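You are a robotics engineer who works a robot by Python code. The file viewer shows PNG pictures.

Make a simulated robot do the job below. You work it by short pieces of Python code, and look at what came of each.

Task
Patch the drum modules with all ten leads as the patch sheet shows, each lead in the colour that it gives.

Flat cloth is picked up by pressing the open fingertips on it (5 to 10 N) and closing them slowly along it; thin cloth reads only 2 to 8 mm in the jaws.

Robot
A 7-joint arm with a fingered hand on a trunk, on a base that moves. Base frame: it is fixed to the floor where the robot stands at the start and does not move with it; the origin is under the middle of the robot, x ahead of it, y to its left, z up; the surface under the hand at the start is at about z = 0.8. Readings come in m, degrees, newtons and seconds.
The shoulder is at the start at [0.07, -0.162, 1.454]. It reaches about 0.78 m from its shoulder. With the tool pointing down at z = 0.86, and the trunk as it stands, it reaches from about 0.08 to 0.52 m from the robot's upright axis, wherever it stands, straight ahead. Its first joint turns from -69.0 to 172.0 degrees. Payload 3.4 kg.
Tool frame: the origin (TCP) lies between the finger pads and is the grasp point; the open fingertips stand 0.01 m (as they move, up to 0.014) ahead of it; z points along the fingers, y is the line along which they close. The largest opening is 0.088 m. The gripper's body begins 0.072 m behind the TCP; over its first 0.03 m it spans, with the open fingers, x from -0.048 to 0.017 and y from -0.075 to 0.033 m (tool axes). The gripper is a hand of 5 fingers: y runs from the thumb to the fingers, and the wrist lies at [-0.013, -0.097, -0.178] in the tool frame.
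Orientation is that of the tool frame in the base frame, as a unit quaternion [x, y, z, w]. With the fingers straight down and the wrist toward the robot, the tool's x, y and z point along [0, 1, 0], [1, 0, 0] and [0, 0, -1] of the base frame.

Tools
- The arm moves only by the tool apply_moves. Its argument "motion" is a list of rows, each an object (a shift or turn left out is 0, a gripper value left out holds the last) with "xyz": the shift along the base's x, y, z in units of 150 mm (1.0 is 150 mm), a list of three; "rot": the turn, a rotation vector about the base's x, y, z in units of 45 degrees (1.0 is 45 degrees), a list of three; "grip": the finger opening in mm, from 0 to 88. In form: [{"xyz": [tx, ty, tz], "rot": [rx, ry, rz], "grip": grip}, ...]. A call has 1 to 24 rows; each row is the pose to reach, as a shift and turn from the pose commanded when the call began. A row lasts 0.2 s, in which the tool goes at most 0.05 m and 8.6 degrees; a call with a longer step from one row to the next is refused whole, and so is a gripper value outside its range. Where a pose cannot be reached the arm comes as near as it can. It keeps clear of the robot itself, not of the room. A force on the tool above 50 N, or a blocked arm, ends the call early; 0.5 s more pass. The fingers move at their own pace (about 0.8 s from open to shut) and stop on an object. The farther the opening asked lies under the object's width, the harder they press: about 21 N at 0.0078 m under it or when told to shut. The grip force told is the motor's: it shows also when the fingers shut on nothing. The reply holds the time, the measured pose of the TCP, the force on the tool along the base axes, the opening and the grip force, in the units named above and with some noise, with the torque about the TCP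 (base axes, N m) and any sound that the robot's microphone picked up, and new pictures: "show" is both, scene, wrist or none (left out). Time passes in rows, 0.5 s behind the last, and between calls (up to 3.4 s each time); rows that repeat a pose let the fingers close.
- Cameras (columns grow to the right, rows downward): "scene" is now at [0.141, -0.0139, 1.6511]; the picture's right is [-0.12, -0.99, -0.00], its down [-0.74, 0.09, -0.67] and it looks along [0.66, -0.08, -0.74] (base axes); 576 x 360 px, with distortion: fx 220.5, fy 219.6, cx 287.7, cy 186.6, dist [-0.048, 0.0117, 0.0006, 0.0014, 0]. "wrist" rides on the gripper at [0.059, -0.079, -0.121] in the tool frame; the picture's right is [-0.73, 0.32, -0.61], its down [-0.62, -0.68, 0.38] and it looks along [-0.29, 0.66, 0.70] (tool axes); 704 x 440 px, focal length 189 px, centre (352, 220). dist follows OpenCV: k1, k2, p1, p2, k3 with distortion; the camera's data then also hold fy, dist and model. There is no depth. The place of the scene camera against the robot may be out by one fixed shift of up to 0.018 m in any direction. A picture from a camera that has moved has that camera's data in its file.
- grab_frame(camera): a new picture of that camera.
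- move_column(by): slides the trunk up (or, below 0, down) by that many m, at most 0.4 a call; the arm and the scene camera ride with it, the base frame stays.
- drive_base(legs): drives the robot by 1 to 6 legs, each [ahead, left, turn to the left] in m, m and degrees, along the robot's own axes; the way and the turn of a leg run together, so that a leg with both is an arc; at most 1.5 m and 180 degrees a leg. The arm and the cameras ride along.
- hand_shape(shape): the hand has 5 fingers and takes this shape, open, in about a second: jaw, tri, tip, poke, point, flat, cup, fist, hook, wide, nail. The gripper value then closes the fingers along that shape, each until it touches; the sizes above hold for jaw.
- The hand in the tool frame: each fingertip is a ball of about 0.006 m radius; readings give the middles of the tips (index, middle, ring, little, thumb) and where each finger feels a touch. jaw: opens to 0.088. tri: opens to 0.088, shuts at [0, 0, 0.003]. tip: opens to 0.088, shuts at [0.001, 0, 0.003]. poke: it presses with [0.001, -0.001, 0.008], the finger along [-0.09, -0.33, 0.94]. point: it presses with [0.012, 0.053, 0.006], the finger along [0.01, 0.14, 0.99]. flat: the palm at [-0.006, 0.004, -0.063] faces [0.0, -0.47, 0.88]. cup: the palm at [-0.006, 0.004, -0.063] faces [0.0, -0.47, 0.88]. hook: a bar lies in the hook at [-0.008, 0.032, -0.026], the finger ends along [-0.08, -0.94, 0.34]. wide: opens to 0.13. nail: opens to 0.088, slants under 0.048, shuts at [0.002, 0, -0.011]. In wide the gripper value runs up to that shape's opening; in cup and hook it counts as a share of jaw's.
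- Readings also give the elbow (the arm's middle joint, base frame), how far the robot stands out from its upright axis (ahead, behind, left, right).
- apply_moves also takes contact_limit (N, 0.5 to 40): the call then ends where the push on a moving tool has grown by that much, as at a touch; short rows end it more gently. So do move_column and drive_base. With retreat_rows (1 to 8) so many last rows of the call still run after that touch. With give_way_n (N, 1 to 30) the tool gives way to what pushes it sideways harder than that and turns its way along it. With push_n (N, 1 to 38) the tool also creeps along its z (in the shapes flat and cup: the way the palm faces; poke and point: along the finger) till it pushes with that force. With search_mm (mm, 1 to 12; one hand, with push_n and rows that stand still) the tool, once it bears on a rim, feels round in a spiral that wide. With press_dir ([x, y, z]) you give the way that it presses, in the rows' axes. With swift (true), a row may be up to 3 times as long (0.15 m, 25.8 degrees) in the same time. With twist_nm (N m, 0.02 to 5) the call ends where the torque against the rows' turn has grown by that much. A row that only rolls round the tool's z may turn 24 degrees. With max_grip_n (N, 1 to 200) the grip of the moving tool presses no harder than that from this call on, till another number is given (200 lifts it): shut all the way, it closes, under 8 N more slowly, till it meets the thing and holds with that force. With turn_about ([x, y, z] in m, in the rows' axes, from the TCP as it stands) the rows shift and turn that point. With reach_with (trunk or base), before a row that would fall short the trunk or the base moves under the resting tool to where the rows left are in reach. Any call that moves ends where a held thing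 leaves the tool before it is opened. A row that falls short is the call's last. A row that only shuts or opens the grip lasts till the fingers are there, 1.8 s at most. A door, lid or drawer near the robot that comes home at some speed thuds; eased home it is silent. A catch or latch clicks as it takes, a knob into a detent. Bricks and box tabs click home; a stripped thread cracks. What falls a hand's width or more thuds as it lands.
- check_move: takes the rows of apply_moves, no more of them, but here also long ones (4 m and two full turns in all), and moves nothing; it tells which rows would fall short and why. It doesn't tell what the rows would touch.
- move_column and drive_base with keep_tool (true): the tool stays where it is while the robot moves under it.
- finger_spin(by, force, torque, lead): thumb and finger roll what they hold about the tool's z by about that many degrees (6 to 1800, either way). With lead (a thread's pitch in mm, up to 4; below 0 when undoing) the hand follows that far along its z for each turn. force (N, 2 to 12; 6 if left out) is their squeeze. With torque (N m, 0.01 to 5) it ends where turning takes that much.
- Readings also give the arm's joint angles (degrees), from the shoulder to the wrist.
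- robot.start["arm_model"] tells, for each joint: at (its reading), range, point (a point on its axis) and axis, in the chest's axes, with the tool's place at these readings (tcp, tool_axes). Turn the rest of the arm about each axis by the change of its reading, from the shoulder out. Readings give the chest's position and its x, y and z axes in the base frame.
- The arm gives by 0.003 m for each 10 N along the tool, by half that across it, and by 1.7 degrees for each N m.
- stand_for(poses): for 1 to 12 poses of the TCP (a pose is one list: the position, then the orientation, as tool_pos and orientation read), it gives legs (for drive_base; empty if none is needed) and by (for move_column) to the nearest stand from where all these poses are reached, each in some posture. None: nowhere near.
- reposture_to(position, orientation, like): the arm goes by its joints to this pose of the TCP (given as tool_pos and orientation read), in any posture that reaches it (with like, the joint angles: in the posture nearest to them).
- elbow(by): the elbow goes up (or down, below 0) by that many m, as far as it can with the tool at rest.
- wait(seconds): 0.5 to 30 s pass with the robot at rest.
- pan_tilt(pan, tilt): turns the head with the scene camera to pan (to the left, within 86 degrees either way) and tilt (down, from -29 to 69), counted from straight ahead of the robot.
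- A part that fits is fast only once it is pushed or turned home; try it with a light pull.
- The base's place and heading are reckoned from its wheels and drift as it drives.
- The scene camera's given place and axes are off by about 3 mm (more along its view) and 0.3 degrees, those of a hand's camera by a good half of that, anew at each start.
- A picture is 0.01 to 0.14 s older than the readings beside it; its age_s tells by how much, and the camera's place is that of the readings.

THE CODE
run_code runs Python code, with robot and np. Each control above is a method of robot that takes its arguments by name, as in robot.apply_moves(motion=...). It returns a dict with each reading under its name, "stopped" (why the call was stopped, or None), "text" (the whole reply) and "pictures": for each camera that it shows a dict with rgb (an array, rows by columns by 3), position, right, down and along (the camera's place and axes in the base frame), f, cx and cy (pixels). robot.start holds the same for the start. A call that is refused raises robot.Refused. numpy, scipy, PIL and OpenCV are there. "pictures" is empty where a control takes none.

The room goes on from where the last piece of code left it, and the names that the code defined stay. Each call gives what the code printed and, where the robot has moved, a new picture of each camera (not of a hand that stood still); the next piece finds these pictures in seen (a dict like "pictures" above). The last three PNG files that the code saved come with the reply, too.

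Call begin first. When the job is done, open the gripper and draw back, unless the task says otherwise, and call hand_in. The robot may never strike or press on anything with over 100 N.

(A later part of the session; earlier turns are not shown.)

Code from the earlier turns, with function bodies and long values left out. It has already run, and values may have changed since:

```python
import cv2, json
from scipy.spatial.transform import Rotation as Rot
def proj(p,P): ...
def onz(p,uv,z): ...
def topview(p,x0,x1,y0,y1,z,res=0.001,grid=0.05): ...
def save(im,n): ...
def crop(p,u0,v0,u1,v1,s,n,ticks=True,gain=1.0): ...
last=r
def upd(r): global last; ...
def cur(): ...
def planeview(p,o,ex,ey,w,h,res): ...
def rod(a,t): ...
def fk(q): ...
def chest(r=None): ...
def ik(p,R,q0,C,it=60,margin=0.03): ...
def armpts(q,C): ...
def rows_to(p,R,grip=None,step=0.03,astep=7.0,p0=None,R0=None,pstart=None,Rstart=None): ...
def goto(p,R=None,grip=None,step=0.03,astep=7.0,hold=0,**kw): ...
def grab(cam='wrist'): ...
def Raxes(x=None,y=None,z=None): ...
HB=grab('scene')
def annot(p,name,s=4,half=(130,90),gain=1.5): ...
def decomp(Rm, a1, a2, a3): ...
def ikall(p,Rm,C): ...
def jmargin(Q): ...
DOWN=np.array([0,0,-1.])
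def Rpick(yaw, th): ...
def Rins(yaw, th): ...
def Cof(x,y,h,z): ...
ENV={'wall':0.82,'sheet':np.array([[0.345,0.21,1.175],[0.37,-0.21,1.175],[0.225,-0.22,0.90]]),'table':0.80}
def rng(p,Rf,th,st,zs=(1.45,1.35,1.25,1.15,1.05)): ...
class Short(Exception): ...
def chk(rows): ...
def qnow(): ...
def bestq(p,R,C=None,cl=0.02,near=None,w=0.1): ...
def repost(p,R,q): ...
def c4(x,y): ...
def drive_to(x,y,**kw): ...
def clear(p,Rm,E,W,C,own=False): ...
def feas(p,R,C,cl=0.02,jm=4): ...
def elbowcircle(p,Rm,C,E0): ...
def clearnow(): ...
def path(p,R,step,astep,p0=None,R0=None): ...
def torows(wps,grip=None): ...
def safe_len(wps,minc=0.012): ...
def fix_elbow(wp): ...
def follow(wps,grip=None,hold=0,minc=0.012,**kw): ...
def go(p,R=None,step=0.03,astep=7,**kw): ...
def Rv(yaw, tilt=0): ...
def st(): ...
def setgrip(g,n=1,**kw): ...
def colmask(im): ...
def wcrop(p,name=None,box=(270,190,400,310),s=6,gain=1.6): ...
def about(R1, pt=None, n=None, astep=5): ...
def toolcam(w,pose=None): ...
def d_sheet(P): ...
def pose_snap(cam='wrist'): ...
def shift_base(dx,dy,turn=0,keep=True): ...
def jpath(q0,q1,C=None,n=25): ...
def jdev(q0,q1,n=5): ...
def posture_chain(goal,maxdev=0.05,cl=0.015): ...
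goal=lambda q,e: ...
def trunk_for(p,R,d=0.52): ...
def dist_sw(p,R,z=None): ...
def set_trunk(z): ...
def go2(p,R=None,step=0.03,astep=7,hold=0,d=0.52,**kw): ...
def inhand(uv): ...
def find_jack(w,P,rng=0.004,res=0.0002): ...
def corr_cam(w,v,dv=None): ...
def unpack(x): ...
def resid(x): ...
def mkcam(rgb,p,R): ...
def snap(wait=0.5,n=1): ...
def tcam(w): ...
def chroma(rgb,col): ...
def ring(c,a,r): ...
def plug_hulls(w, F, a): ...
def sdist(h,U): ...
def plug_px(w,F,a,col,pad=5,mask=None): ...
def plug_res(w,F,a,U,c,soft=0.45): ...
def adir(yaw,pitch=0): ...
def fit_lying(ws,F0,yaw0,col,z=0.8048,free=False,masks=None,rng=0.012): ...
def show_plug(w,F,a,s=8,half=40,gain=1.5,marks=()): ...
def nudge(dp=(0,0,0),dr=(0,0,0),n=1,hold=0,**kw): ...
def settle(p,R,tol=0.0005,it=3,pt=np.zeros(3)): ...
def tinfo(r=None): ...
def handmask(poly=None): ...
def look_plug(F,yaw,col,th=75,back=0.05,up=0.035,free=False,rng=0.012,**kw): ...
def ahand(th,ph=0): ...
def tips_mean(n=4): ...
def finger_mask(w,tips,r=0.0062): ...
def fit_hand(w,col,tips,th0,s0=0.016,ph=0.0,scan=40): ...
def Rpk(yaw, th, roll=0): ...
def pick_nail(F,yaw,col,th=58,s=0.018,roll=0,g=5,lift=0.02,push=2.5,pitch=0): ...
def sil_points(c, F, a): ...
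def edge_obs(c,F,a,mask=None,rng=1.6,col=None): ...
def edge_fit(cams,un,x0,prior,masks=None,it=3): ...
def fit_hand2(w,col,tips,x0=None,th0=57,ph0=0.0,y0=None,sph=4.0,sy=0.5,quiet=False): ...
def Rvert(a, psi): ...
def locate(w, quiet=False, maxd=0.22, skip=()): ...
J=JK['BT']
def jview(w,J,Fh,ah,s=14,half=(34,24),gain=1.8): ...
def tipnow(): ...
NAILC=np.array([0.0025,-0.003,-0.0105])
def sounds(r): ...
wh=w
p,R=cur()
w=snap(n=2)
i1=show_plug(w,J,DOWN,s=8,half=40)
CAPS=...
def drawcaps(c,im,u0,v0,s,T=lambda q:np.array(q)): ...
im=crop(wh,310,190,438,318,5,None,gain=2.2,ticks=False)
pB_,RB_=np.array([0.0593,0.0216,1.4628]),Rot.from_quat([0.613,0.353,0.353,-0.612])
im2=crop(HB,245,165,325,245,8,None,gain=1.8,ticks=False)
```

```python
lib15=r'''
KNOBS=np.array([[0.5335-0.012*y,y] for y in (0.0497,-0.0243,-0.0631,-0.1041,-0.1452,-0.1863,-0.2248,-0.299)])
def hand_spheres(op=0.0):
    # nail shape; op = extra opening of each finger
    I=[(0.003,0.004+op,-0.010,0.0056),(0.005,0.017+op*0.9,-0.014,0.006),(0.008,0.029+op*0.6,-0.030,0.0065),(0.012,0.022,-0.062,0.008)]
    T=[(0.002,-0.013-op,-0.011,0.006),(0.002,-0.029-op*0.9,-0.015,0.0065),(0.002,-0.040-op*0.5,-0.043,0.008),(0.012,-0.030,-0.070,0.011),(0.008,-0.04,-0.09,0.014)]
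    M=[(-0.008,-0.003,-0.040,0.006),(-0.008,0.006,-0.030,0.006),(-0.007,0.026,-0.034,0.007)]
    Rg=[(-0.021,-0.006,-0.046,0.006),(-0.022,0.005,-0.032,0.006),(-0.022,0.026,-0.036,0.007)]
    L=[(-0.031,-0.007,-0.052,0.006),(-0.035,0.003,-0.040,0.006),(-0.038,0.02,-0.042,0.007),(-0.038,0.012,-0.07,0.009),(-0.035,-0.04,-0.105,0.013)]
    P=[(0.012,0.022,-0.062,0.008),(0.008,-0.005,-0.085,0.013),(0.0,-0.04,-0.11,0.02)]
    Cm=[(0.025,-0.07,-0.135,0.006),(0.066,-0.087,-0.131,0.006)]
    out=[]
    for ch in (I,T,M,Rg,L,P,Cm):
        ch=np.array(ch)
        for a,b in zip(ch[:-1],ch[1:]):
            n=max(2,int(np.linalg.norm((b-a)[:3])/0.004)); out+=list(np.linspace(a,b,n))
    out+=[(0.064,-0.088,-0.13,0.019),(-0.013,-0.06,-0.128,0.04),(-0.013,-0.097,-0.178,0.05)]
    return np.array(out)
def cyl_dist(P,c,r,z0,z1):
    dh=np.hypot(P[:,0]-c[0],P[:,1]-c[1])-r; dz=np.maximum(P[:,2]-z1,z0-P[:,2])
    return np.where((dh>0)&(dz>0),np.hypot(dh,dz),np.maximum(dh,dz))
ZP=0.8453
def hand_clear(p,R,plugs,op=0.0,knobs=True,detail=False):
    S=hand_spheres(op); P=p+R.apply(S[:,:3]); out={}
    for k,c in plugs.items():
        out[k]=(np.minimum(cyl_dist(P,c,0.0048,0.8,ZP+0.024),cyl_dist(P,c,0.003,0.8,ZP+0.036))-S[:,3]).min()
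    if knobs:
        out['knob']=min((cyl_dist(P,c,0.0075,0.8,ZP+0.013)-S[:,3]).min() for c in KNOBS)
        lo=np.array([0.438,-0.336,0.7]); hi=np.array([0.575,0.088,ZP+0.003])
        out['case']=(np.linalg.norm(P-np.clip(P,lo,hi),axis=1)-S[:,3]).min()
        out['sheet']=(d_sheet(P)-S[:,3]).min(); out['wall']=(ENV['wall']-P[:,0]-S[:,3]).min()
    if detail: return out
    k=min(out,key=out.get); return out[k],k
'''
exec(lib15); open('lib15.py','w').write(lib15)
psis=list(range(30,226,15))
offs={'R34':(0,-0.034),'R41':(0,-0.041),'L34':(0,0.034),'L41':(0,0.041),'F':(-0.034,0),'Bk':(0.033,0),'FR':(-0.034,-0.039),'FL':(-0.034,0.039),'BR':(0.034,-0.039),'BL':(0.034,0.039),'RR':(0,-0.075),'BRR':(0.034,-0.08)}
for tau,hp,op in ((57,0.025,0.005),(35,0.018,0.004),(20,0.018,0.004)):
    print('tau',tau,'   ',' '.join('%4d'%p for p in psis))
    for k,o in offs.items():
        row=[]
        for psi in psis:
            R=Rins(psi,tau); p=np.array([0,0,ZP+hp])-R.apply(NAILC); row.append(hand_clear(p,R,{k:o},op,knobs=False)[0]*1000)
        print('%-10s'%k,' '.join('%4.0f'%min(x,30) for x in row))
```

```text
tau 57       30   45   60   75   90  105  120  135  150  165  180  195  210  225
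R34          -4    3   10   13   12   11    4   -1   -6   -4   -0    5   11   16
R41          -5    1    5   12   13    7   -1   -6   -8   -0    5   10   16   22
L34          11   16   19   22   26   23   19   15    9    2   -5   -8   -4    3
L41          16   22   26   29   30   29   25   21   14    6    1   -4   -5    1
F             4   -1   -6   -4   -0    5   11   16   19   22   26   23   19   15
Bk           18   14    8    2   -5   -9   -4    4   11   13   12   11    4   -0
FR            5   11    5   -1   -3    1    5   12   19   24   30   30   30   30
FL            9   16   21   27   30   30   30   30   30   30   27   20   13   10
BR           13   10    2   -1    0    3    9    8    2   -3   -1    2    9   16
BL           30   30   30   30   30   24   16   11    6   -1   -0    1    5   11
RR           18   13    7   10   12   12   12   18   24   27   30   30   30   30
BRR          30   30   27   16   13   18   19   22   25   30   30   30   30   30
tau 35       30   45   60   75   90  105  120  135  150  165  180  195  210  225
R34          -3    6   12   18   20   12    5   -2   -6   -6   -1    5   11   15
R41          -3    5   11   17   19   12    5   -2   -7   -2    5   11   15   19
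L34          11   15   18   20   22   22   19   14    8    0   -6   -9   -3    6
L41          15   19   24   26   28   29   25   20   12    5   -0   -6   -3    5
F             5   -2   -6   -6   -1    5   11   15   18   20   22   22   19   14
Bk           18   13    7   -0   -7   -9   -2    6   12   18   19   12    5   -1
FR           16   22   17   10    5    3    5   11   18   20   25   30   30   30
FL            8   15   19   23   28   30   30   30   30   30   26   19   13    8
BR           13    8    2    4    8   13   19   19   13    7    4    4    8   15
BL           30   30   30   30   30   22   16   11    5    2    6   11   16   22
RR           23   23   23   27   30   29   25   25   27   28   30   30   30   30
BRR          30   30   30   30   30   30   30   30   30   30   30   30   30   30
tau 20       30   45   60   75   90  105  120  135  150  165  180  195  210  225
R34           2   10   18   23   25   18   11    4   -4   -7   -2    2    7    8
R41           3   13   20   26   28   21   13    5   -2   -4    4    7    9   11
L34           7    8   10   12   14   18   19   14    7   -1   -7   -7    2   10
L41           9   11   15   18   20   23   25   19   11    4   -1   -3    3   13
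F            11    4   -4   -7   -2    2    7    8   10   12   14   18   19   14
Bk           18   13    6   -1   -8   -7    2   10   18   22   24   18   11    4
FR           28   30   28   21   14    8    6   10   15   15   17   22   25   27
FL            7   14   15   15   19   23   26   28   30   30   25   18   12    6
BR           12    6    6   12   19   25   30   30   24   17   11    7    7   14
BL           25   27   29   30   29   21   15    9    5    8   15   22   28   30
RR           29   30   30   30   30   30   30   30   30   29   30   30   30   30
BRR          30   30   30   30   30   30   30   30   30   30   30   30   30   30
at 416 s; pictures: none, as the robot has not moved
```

```python
lib16=r'''
def Fm(): return np.array(last.get('mean force',last['force']))
def grasp_standing(J,hfront,psi,tau=35,s=0.019,g=15,back=0.022,op=20,inward=0.0005,approach=True):
    R=Rins(psi,tau); aa=adir(psi); c=J+[0,0,hfront+s]+aa*inward; p=c-R.apply(NAILC)
    if approach: go2(p-aa*back+[0,0,0.012],R,step=0.02)
    go2(p,R,step=0.008); settle(p,R,tol=0.0007,it=2)
    upd(robot.apply_moves(motion=[{'grip':0}]*5,max_grip_n=g)); tinfo()
def null_lat(n=3,tol=0.9):
    for i in range(n):
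        f=Fm()
        if np.hypot(*f[:2])<tol: break
        d=np.clip(f[:2]*0.0005,-0.0012,0.0012); nudge([d[0],d[1],0],hold=3)
'''
exec(lib16); open('lib16.py','w').write(lib16)
go2(J+[0,0,0.05]-adir(110)*0.04,Rins(110,35))
grasp_standing(J,0.0,110,s=0.015,g=20)
null_lat(); tinfo()
for i in range(14):
    f=Fm(); d=np.clip(f[:2]*0.0004,-0.001,0.001)
    r=nudge([d[0],d[1],0.0015],hold=2); print(r['tool_pos'],Fm(),r['grasp_force'],sounds(r),r['stopped'] or '')
    if r['stopped'] or Fm()[2]<-14: break
w=snap(n=2); save(show_plug(w,J,DOWN,s=8,half=40),'a.png'); tinfo()
```

```text
p [0.4885, -0.1784, 0.8514] F [-3.68, -4.23, 3.97] w 0.0025 20.1 tips [0.0027, 0.0038, -0.01] [0.0021, -0.0125, -0.0124] touch [[0.0044, 0.0017, -0.006], [-0.0089, -0.0016, -0.0281], None, None, [0.0021, -0.009, -0.0122]] 
  p [0.4883, -0.179, 0.8502] F [0.0, -0.42, 2.69] w 0.002 19.8 tips [0.0027, 0.0038, -0.01] [0.0021, -0.0125, -0.0124] touch [[0.005, 0.0004, -0.0078], [-0.0092, -0.0014, -0.0278], None, None, [0.0023, -0.0092, -0.0119]] 
[0.488, -0.1791, 0.8507] [ 1.2  -1.09 -2.16] 20.5 [] 
[0.4876, -0.179, 0.853] [ 0.74 -1.44 -5.22] 20.0 [] 
[0.4878, -0.179, 0.8546] [-0.93 -1.49 -6.63] 20.0 [] 
[0.489, -0.1785, 0.8547] [-0.34 -1.72 -8.85] 20.5 [] 
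[0.4883, -0.1793, 0.8559] [-0.53 -0.47 -7.79] 20.2 [] 
[0.4874, -0.18, 0.8572] [ 0.18  1.   -6.97] 19.9 [] 
[0.4878, -0.1788, 0.8606] [-0.03  0.55 -2.5 ] 19.9 [] 
[0.4888, -0.1799, 0.8611] [-0.65  0.96 -2.63] 20.5 [] 
[0.4879, -0.1805, 0.8637] [-0.38  0.68 -0.39] 19.8 ['heard: pop'] 
[0.4884, -0.1805, 0.8647] [0.05 0.83 0.02] 20.1 [] 
[0.4873, -0.1798, 0.8665] [-0.14  0.35  0.21] 19.2 [] 
[0.4873, -0.1801, 0.8677] [ 0.2  -0.43  0.01] 20.1 [] 
[0.4872, -0.1805, 0.8709] [-0.07 -0.14 -0.26] 19.8 [] 
[0.4884, -0.1807, 0.8711] [ 0.1  -0.27 -0.08] 19.7 [] 
  p [0.4882, -0.1808, 0.871] F [-0.39, -0.2, -0.07] w 0.0002 19.6 tips [0.0031, 0.0047, -0.0094] [0.0016, -0.0116, -0.0107] touch [[0.0039, 0.0012, -0.0082], None, None, None, [0.0028, -0.0093, -0.0109]]
at 442 s; pictures: scene, wrist, a.png
```

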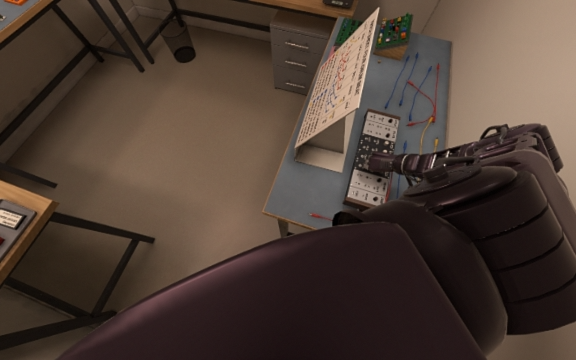

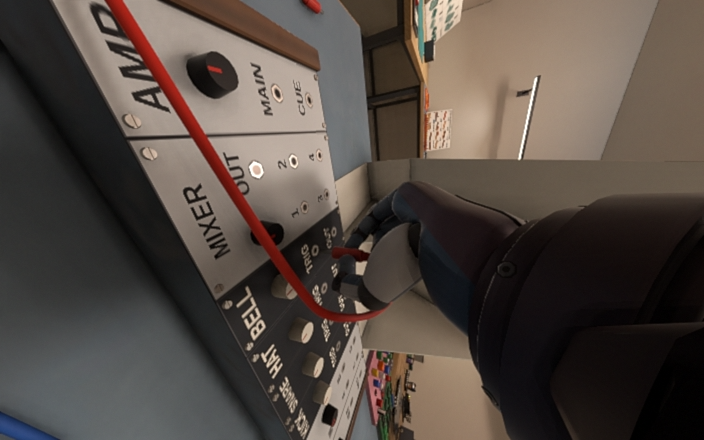

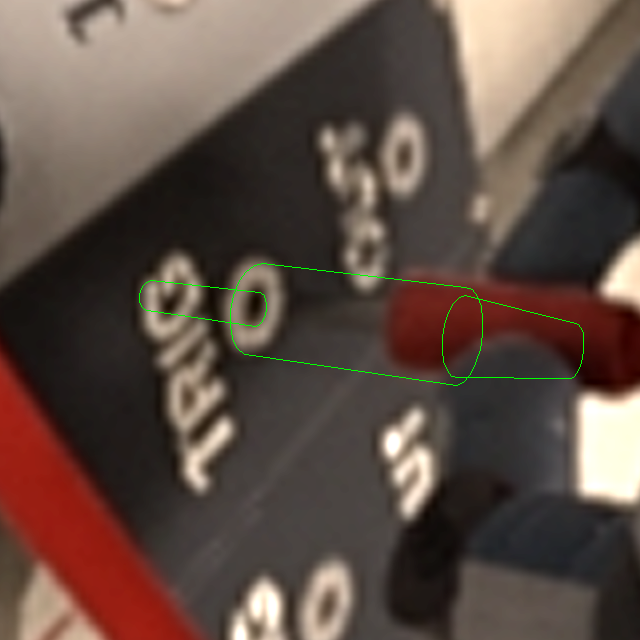

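```python
p,R=cur(); go2(p+[0,-0.02,0.06],R)
go2([0.40,-0.33,0.93],Rpick(180,80)); st()
go2([0.25,-0.365,0.86],Rpick(180,62))
go2([0.225,-0.365,0.812],Rpick(180,60),step=0.015); 
r=nudge([0,0,-0.012],n=6,contact_limit=1.5); tinfo()
setgrip(22); nudge([0,0,0.03],n=2)
go2([0.36,-0.36,0.93],Rpick(180,80)); w1=snap()
go2([0.55,-0.30,0.97],Rv(85,0)); 
go2([0.68,-0.20,0.95],Rv(85,0)); w2=snap(); st()
go2([0.68,-0.05,0.95],Rv(85,10)); w3=snap(); st()
go2([0.66,0.08,0.95],Rv(75,20)); w4=snap(); st()
def tv(w,x0,x1,y0,y1,res=0.0006,z=0.803,gain=1.4,grid=0.02): return np.clip(topview(w,x0,x1,y0,y1,z,res=res,grid=grid)*gain,0,255).astype(np.uint8)
save(np.vstack([tv(w,0.48,0.82,-0.46,0.40,grid=0.05) for w in (w2,w3,w4)]),'a.png')
```

```text
t 448.5 p [0.3998, -0.3294, 0.9316] F [0.4, -0.4, -0.1] grip 0.0002 19.6 J [-0.9, 62.8, -68.1, 113.2, -18.9, -66.4, 134.1] elb [0.6307, -0.3711, 1.2778] chest z 1.4441 clr 0.104 
  p [0.2245, -0.3633, 0.7987] F [-1.4, 0.1, 0.4] w 0.0002 20.1 tips [0.0024, 0.0035, -0.0087] [0.0016, -0.0116, -0.0107] touch [[0.0026, 0.0008, -0.0093], None, None, None, [0.0027, -0.0093, -0.0096]] 
t 462.9 p [0.6794, -0.2013, 0.9481] F [0.2, 0.0, -0.5] grip 0.0228 0.0 J [-22.2, 83.9, -59.8, 81.3, -38.2, -29.6, 172.4] elb [0.6704, -0.3547, 1.3839] chest z 1.4445 clr 0.064 
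t 467.6 p [0.6807, -0.0489, 0.9505] F [-0.5, 0.9, -0.7] grip 0.0228 0.1 J [-21.5, 82.1, -34.9, 62.0, -26.8, -10.9, 149.7] elb [0.6669, -0.349, 1.3109] chest z 1.37 clr 0.065 
t 474.2 p [0.66, 0.0805, 0.9494] F [-0.6, 0.3, -0.3] grip 0.0228 0.0 J [-48.0, 106.1, -9.4, 55.6, 38.5, -11.2, 109.7] elb [0.6057, -0.2944, 1.2203] chest z 1.1863 clr 0.096
at 474 s; pictures: scene, wrist, a.png
```

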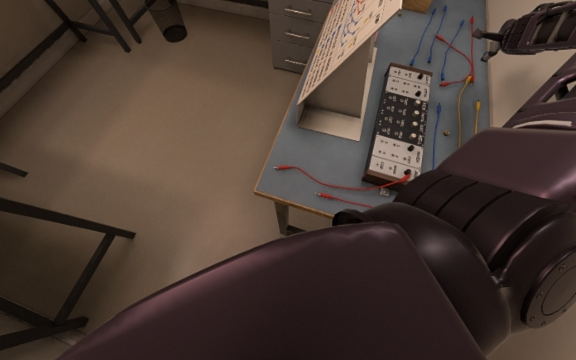

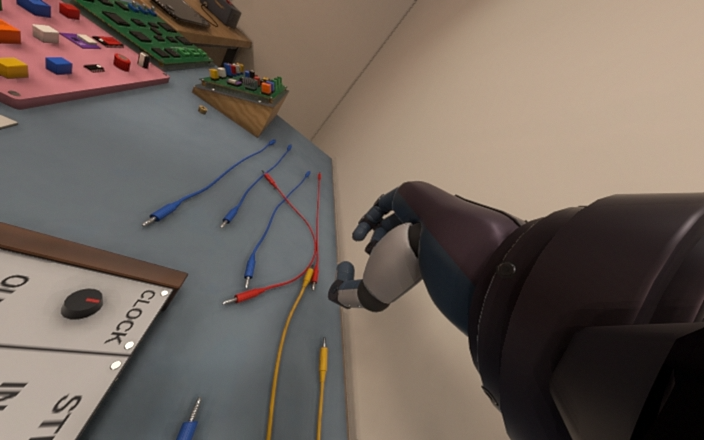

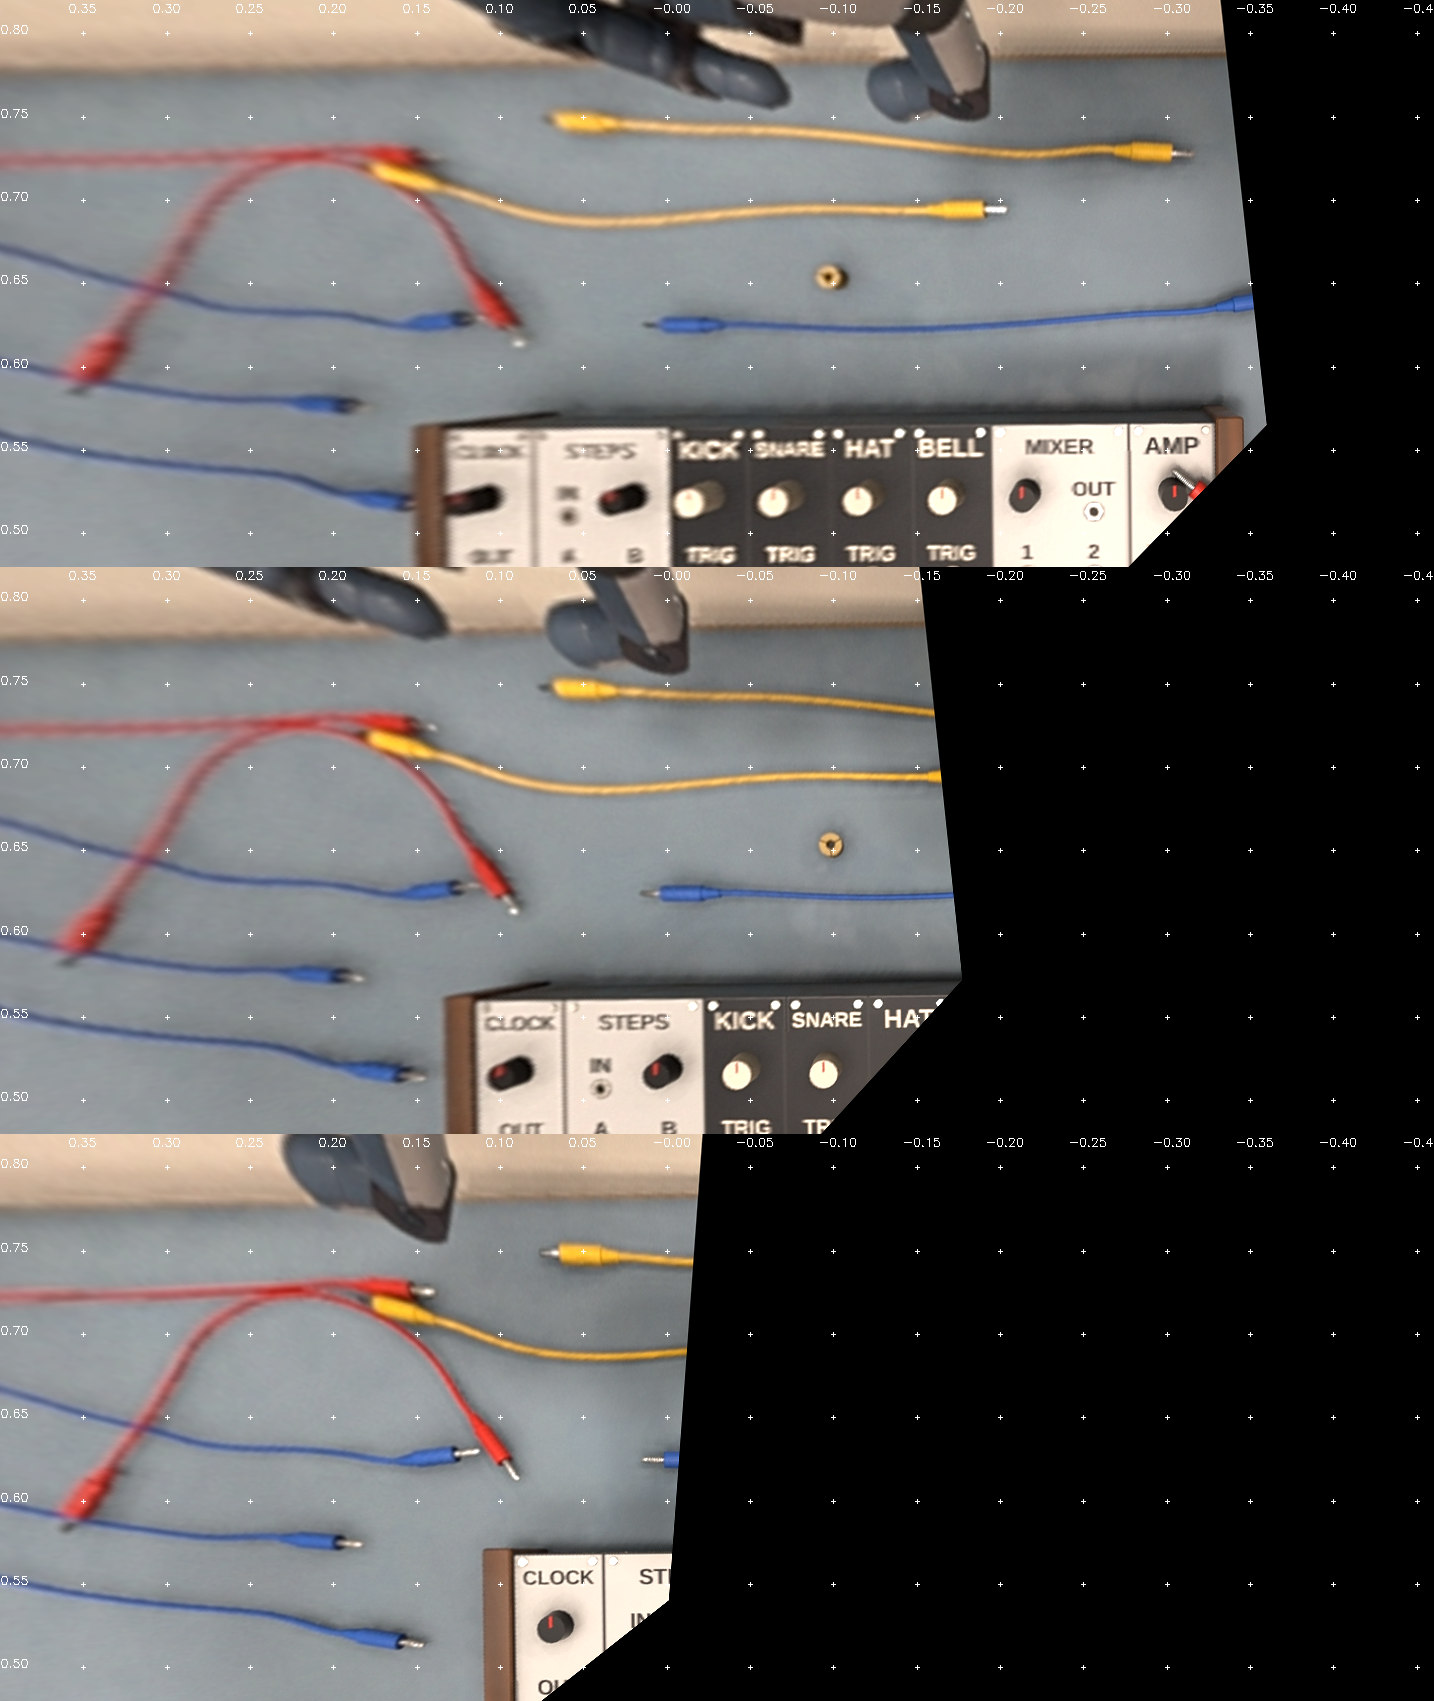

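```python
go2([0.64,-0.10,0.97],Rv(85,5)); st()
go2([0.56,-0.30,0.97],Rv(80,0)); w=snap(); st()
save(tv(w,0.2,0.78,-0.48,-0.2,res=0.0005),'a.png')
```

```text
t 480.4 p [0.6386, -0.1008, 0.9734] F [0.1, 0.7, -0.5] grip 0.0228 0.0 J [-42.4, 84.0, -17.2, 78.7, -8.9, -21.1, 133.7] elb [0.6713, -0.3513, 1.3616] chest z 1.4131 clr 0.064 
t 484.4 p [0.5609, -0.2984, 0.9703] F [0.2, 0.7, 0.5] grip 0.0228 0.1 J [-49.0, 76.0, -24.2, 115.4, -14.7, -59.9, 137.5] elb [0.6929, -0.3895, 1.3685] chest z 1.4465 clr 0.042
at 484 s; pictures: scene, wrist, a.png
```

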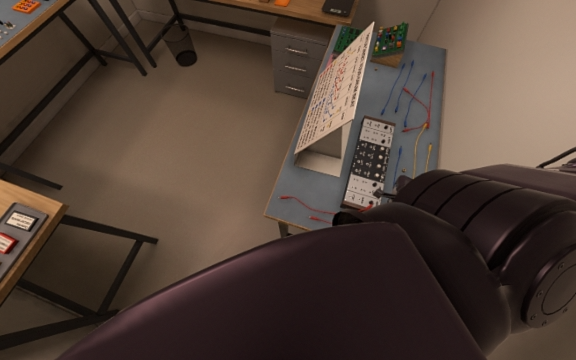

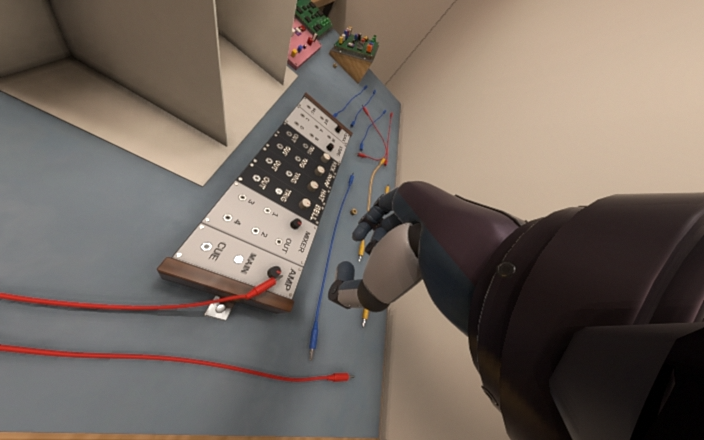

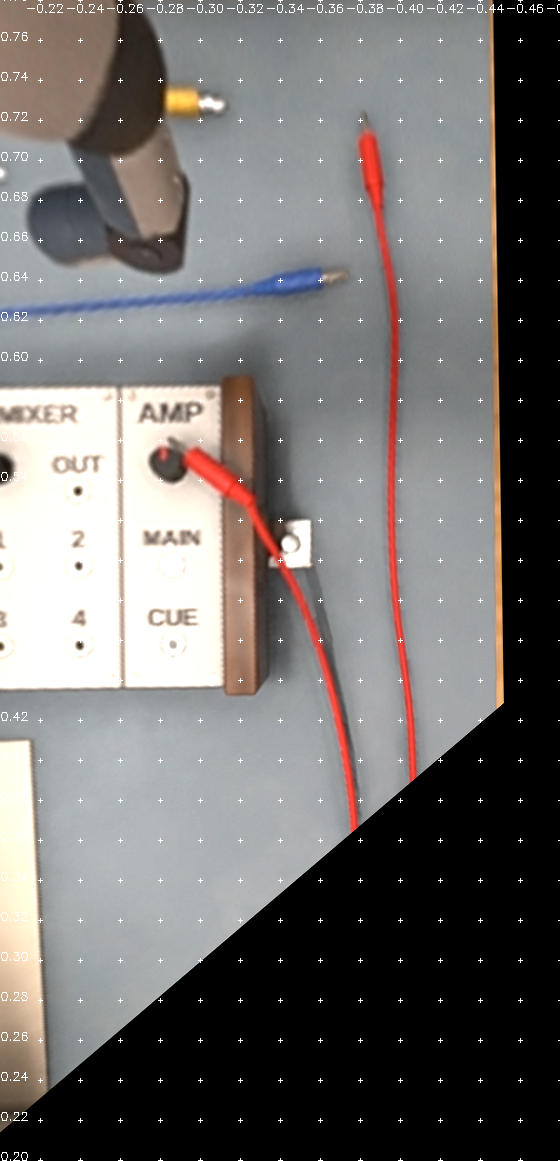

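```python
lib17=r'''
HMN=np.zeros((440,704),np.uint8)
cv2.fillPoly(HMN,[np.array([[704,190],[520,210],[415,178],[392,188],[368,205],[350,234],[356,243],[366,238],[372,240],[362,258],[353,258],[338,258],[333,275],[326,292],[340,305],[378,313],[420,284],[465,345],[495,440],[704,440]],np.int32)],1)
HM=HMN>0
def pick_at(c,R,g=5,lift=0.02,push=2.5,col=None,F=None,yaw=None):
    # c: point on the plug's axis; returns True if held
    pt=np.array(c)-R.apply([0.002,-0.002,-0.0082])
    go2(pt+[0,0,0.02],R); settle(pt+[0,0,0.008],R,tol=0.0007,it=2)
    r=nudge([0,0,-0.012],n=6,contact_limit=2.5)
    upd(robot.apply_moves(motion=[{}]*3,push_n=push,press_dir=[0,0,-1])); print('  down at %.1f mm'%((cur()[0][2]-pt[2])*1000),[i for i,t in enumerate(last.get('touch') or []) if t])
    upd(robot.apply_moves(motion=[{'grip':0}]*4,push_n=push,press_dir=[0,0,-1],max_grip_n=g))
    global WPK
    nudge([0,0,0.001],hold=1); WPK=snap(n=2)
    r=nudge([0,0,lift],n=max(3,int(lift/0.005)),hold=1); tinfo()
    t=r.get('touch')
    return r['stopped'] is None and t is not None and t[0] is not None and t[4] is not None
def held():
    t=last.get('touch'); return t is not None and t[0] is not None and t[4] is not None
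def put_down(op=22):
    r=nudge([0,0,-0.016],n=8,contact_limit=1.8); setgrip(op); nudge([0,0,0.03],n=2)
'''
exec(lib17); open('lib17.py','w').write(lib17)
go2([0.45,-0.36,0.95],Rv(88,0))
F,yaw,w=look_plug(np.array([0.215,-0.35]),170,'r',th=85,back=0.06,up=0.06,rng=0.03)
save(show_plug(w,F,adir(yaw),s=5,half=50),'a.png'); st()
```

```text
plug [ 0.2171 -0.373   0.8048] yaw 201.6 rms 0.08
t 489.0 p [0.2745, -0.3609, 0.8622] F [0.2, -0.5, 0.1] grip 0.0228 0.0 J [-7.8, 18.6, -35.4, 88.9, -28.5, -71.0, 103.2] elb [0.5194, -0.5133, 1.1478] chest z 1.4449 clr 0.106
at 489 s; pictures: scene, wrist, a.png
```

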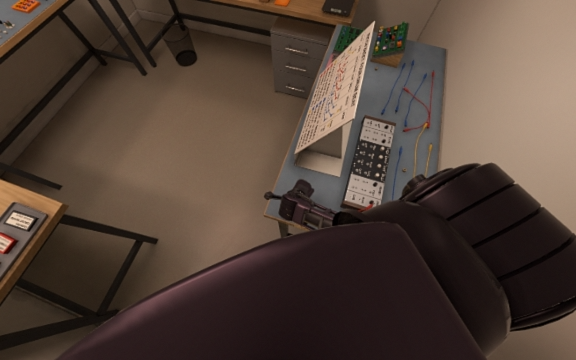

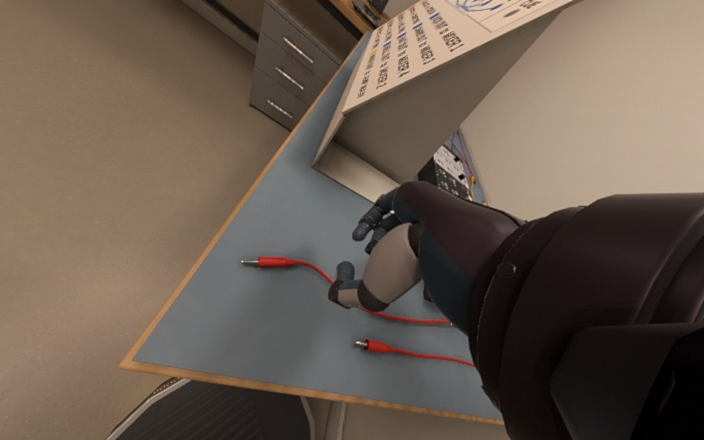

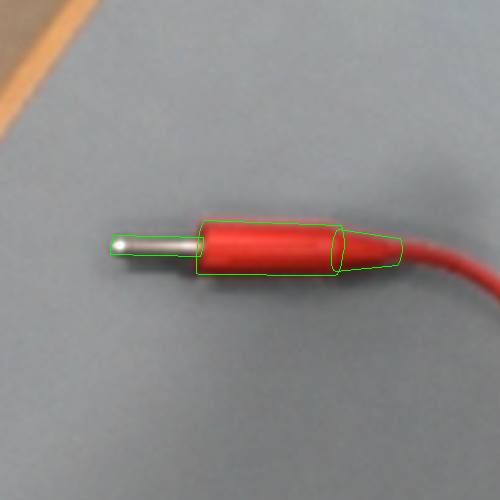

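```python
R=Rpick(yaw,80); ok=pick_at(F-adir(yaw)*0.014,R); print(ok)
if ok:
    p,R=cur(); go2(p+[-0.07,-0.01,0.01],R,step=0.015); tinfo()
    go2([0.215,-0.335,0.815],Rpick(175,80),step=0.015); go2([0.215,-0.335,0.807],step=0.01); put_down()
go2([0.40,-0.36,0.95],Rv(88,0)); go2([0.52,-0.30,0.97],Rv(75,0)); w=snap()
save(tv(w,0.2,0.78,-0.48,-0.2,res=0.0008),'a.png'); st()
```

```text
down at 0.0 mm [4]
  p [0.2301, -0.3666, 0.8155] F [-0.8, 0.3, -0.1] w 0.0038 3.2 tips [0.0035, 0.0047, -0.01] [0.0025, -0.0125, -0.0118] touch [[0.0026, 0.0006, -0.0106], None, None, None, [0.0031, -0.0088, -0.0115]] 
True
  p [0.1578, -0.376, 0.8255] F [0.1, 0.2, 0.6] w 0.0047 3.1 tips [0.0035, 0.0047, -0.01] [0.0027, -0.0133, -0.012] touch [[0.0033, 0.0012, -0.0101], None, None, None, [0.0021, -0.0091, -0.0115]] 
t 512.4 p [0.521, -0.2994, 0.9689] F [-0.6, -0.2, 0.2] grip 0.0234 0.1 J [-48.0, 42.6, 3.5, 118.3, -8.0, -63.6, 94.3] elb [0.7001, -0.5224, 1.271] chest z 1.4457 clr 0.035
at 512 s; pictures: scene, wrist, a.png
```

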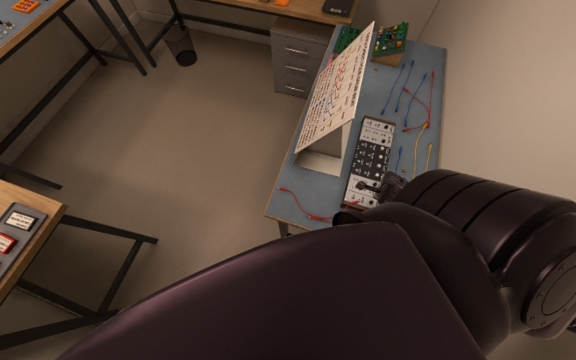

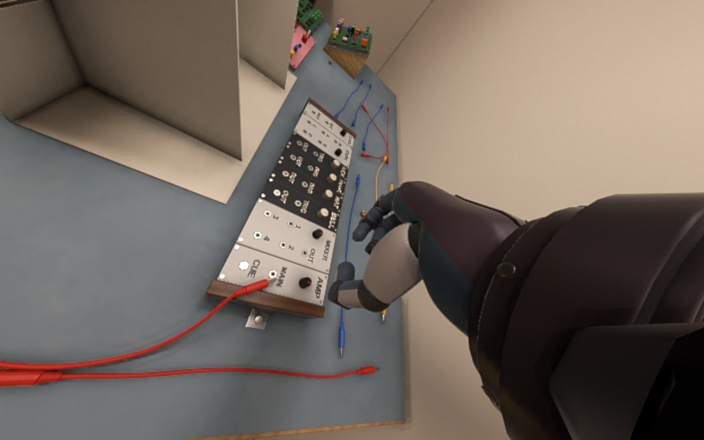

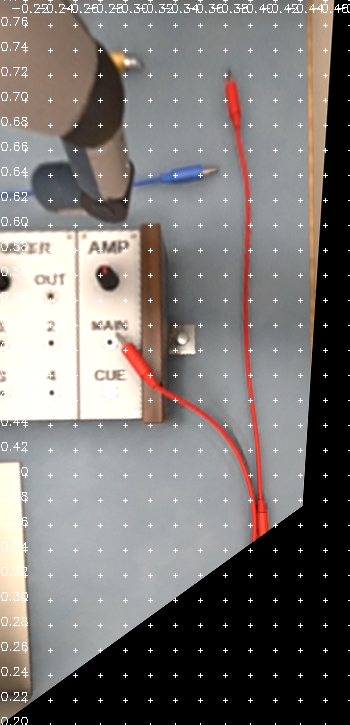

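```python
F0=onz(w,[(268,283)],0.851)[0]; F,yaw,_,rms=fit_lying(w,F0,48,'r',z=0.851,masks=[HM]); print(F,yaw,rms)
go2(F+[0.03,-0.03,0.06],Rv(110,0)); w2=snap()
F,yaw,pit,rms=fit_lying([w2,w],F,yaw,'r',z=0.851,masks=[HM,HM],free=True,rng=0); print(F,yaw,pit,rms)
save(np.hstack([show_plug(w,F,adir(yaw,pit),s=6),show_plug(w2,F,adir(yaw,pit),s=6)]),'a.png'); st()
```

```text
[ 0.4926 -0.3114  0.851 ] 36.18471787646036 0.09054402743576212
[ 0.4914 -0.3121  0.8511] 36.948094339885685 -10.18209285680721 0.09722712193906302
t 514.4 p [0.5224, -0.3422, 0.9117] F [1.1, -0.9, 0.6] grip 0.0234 0.1 J [-52.4, 44.6, -4.5, 104.5, -26.1, -29.5, 88.5] elb [0.7104, -0.5238, 1.2856] chest z 1.4428 clr 0.025
at 514 s; pictures: scene, wrist, a.png
```

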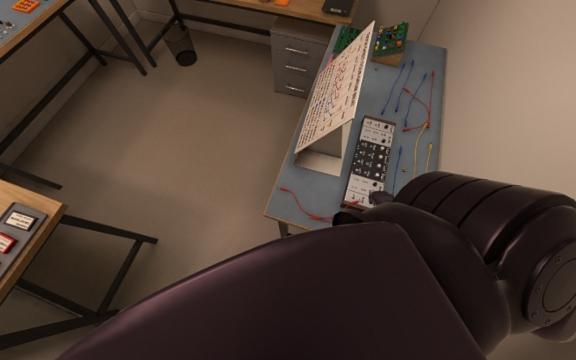

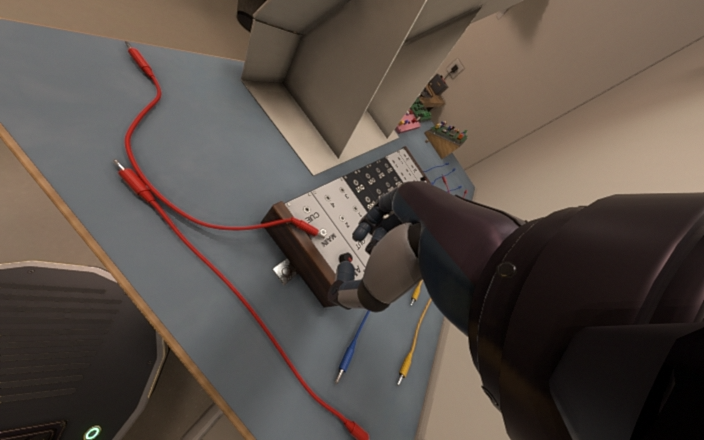

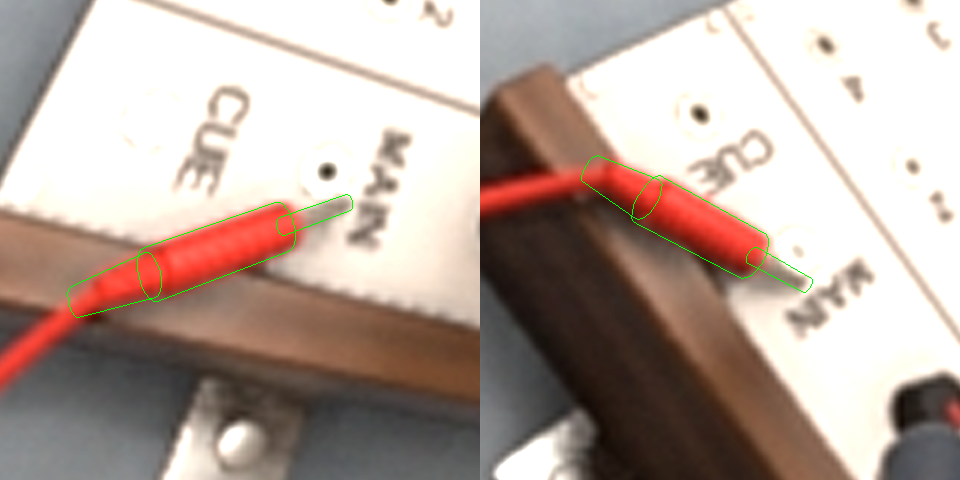

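```python
setgrip(4); R=Rv(90,0)
go2([0.483,-0.288,0.89],R); go2([0.483,-0.288,0.8495],R,step=0.01,contact_limit=2); st()
r=go2([0.490,-0.345,0.8495],R,step=0.005,contact_limit=2.5); st()
p,_=cur(); go2(p+[0,0,0.07],R); setgrip(22); go2([0.52,-0.32,0.95],Rv(85,0)); w=snap(); st()
```

```text
t 519.1 p [0.4821, -0.2862, 0.8504] F [0.1, -1.1, 0.1] grip 0.0041 0.1 J [-29.0, 34.4, -10.9, 87.1, -20.1, -39.9, 88.9] elb [0.6367, -0.5149, 1.2054] chest z 1.4452 clr 0.098 
t 520.8 p [0.4861, -0.3072, 0.8522] F [0.3, -0.5, 1.5] grip 0.0049 0.1 J [-32.0, 32.8, -9.8, 89.7, -22.5, -40.5, 89.6] elb [0.6418, -0.529, 1.2078] chest z 1.4452 clr 0.093 stopped in row 6: the force on the tool changed by as much as was asked; the commanded pose now lies on the row's line, as far along as the tool got
t 524.2 p [0.52, -0.3213, 0.9477] F [-0.3, -0.1, -0.3] grip 0.0221 0.1 J [-50.9, 41.1, 1.3, 115.6, -13.8, -53.5, 91.0] elb [0.7044, -0.5332, 1.2758] chest z 1.4452 clr 0.031
at 524 s; pictures: scene, wrist
```

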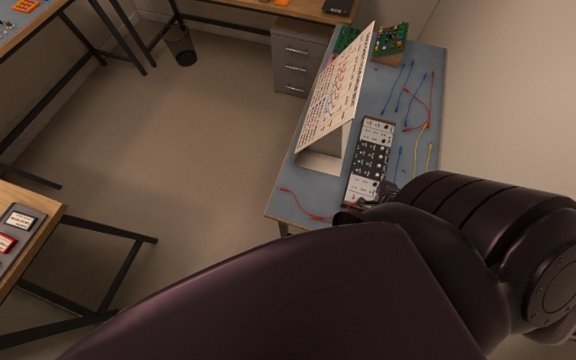

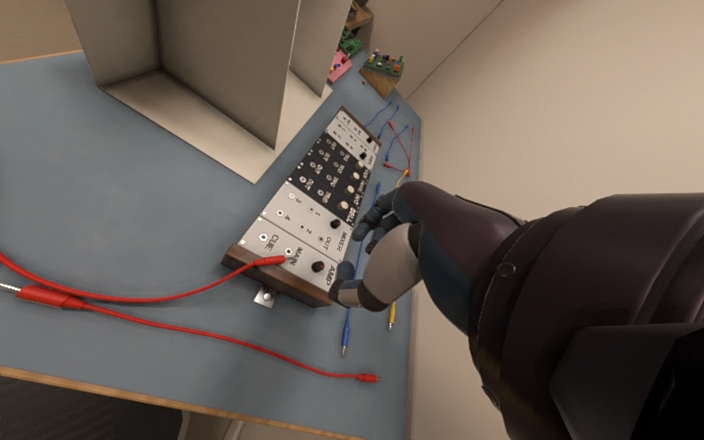

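```python
go2([0.62,-0.26,0.95],Rv(45,0)); st()
go2([0.695,-0.235,0.86],Rv(5,0)); w=snap(); st()
F,yaw,_,rms=fit_lying(w,np.array([0.695,-0.19]),-90,'y',masks=[HM]); print(F,yaw,rms)
save(show_plug(w,F,adir(yaw),s=6),'a.png')
```

```text
t 525.8 p [0.6204, -0.2596, 0.9525] F [0.5, -0.3, 0.4] grip 0.0221 0.2 J [-44.4, 38.5, 15.9, 103.5, 2.3, -68.6, 101.6] elb [0.6899, -0.5268, 1.2537] chest z 1.4448 clr 0.045 
t 528.0 p [0.6963, -0.234, 0.8574] F [0.7, 0.0, -0.2] grip 0.0221 0.1 J [-16.1, 33.8, 16.2, 56.2, 2.9, -65.5, 112.7] elb [0.6069, -0.4673, 1.1941] chest z 1.4447 clr 0.053 
[ 0.6947 -0.1893  0.8048] -89.02023000652687 0.08246108309533128
at 528 s; pictures: scene, wrist, a.png
```

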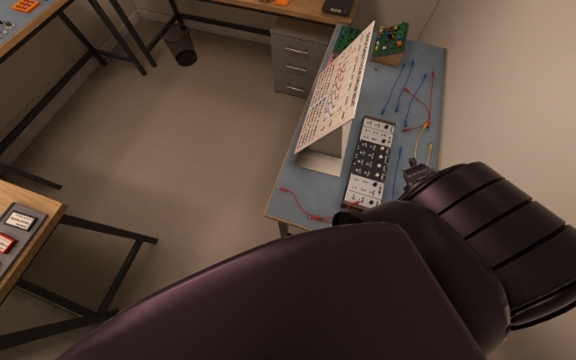

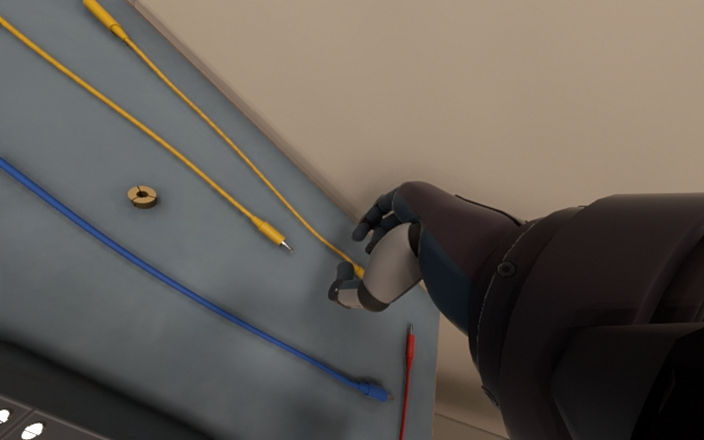

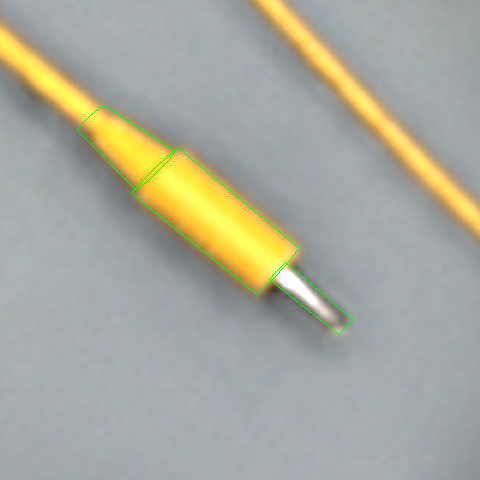

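```python
NUT0=w
R=Rv(1,0); ok=pick_at(F-adir(yaw)*0.012,R); print(ok)
if ok:
    r=go2([0.705,-0.14,0.95],R,step=0.02); tinfo()
    r=go2([0.72,-0.07,1.16],R,step=0.02); tinfo(); st()
    upd(robot.wait(seconds=2)); w=snap()
    upd(robot.pan_tilt(pan=-70,tilt=50))
```

```text
down at -0.9 mm [0]
  p [0.6965, -0.1792, 0.8148] F [0.5, 0.7, 0.3] w 0.003 5.2 tips [0.0031, 0.0042, -0.0101] [0.0027, -0.0126, -0.0109] touch [[0.0011, -0.0002, -0.0068], None, None, None, [0.0017, -0.0091, -0.0069]] 
True
  p [0.704, -0.1404, 0.9505] F [0.0, 0.1, 0.0] w 0.0025 5.2 tips [0.0031, 0.0042, -0.0101] [0.0027, -0.0126, -0.0109] touch [[0.0003, 0.0006, -0.0077], None, None, None, [0.0013, -0.0097, -0.0074]] 
  p [0.7196, -0.071, 1.161] F [0.6, -0.6, -0.1] w 0.0019 5.3 tips [0.0031, 0.0042, -0.0101] [0.0009, -0.0136, -0.0112] touch [[0.0005, -0.0003, -0.0055], None, None, None, [0.0001, -0.0092, -0.0076]] 
t 546.5 p [0.7196, -0.071, 1.161] F [0.6, -0.6, -0.1] grip 0.0019 5.3 J [-16.5, 118.7, -37.2, 68.6, 103.0, -65.5, 109.5] elb [0.6064, -0.3218, 1.4518] chest z 1.3332 clr 0.030
at 551 s; pictures: scene, wrist
```

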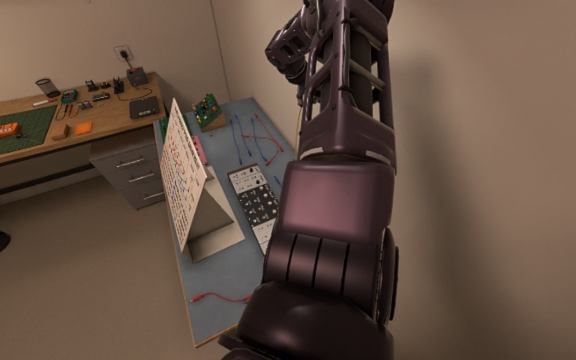

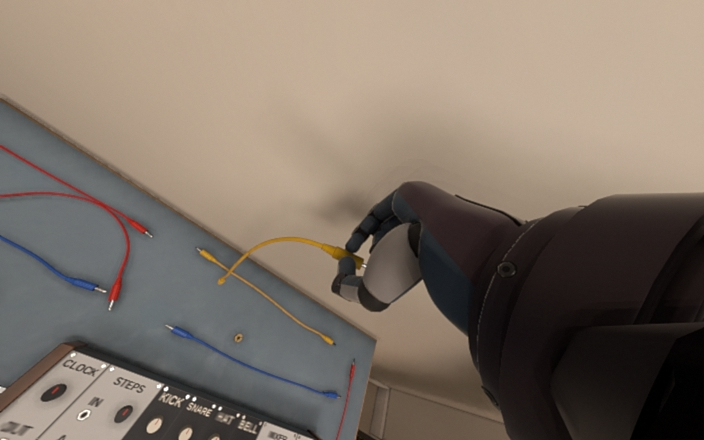

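```python
print([onz(w,[(221,282)],z)[0] for z in (0.81,0.83,0.85,0.87)])
crop(w,180,220,380,320,6,'a.png',gain=1.4)
p,R=cur()
r=go2([0.74,-0.085,1.15],R,step=0.01,minc=0.005); upd(robot.wait(seconds=1.5)); w=snap(); st()
print([onz(w,[(221,282)],z)[0] for z in (0.81,0.83,0.85,0.87)])
crop(w,180,220,380,320,6,'b.png',gain=1.4)
```

```text
[array([ 0.7172, -0.0095,  0.81  ]), array([ 0.7138, -0.0095,  0.83  ]), array([ 0.7105, -0.0096,  0.85  ]), array([ 0.7071, -0.0096,  0.87  ])]
t 554.2 p [0.7408, -0.0844, 1.1498] F [0.3, 0.3, -0.3] grip 0.0015 5.1 J [-12.0, 118.0, -43.8, 70.4, 102.2, -62.2, 109.5] elb [0.6171, -0.3288, 1.4534] chest z 1.3332 clr 0.009 
[array([ 0.7367, -0.0227,  0.81  ]), array([ 0.7334, -0.0227,  0.83  ]), array([ 0.73  , -0.0228,  0.85  ]), array([ 0.7267, -0.0229,  0.87  ])]
at 554 s; pictures: scene, wrist, a.png, b.png
```

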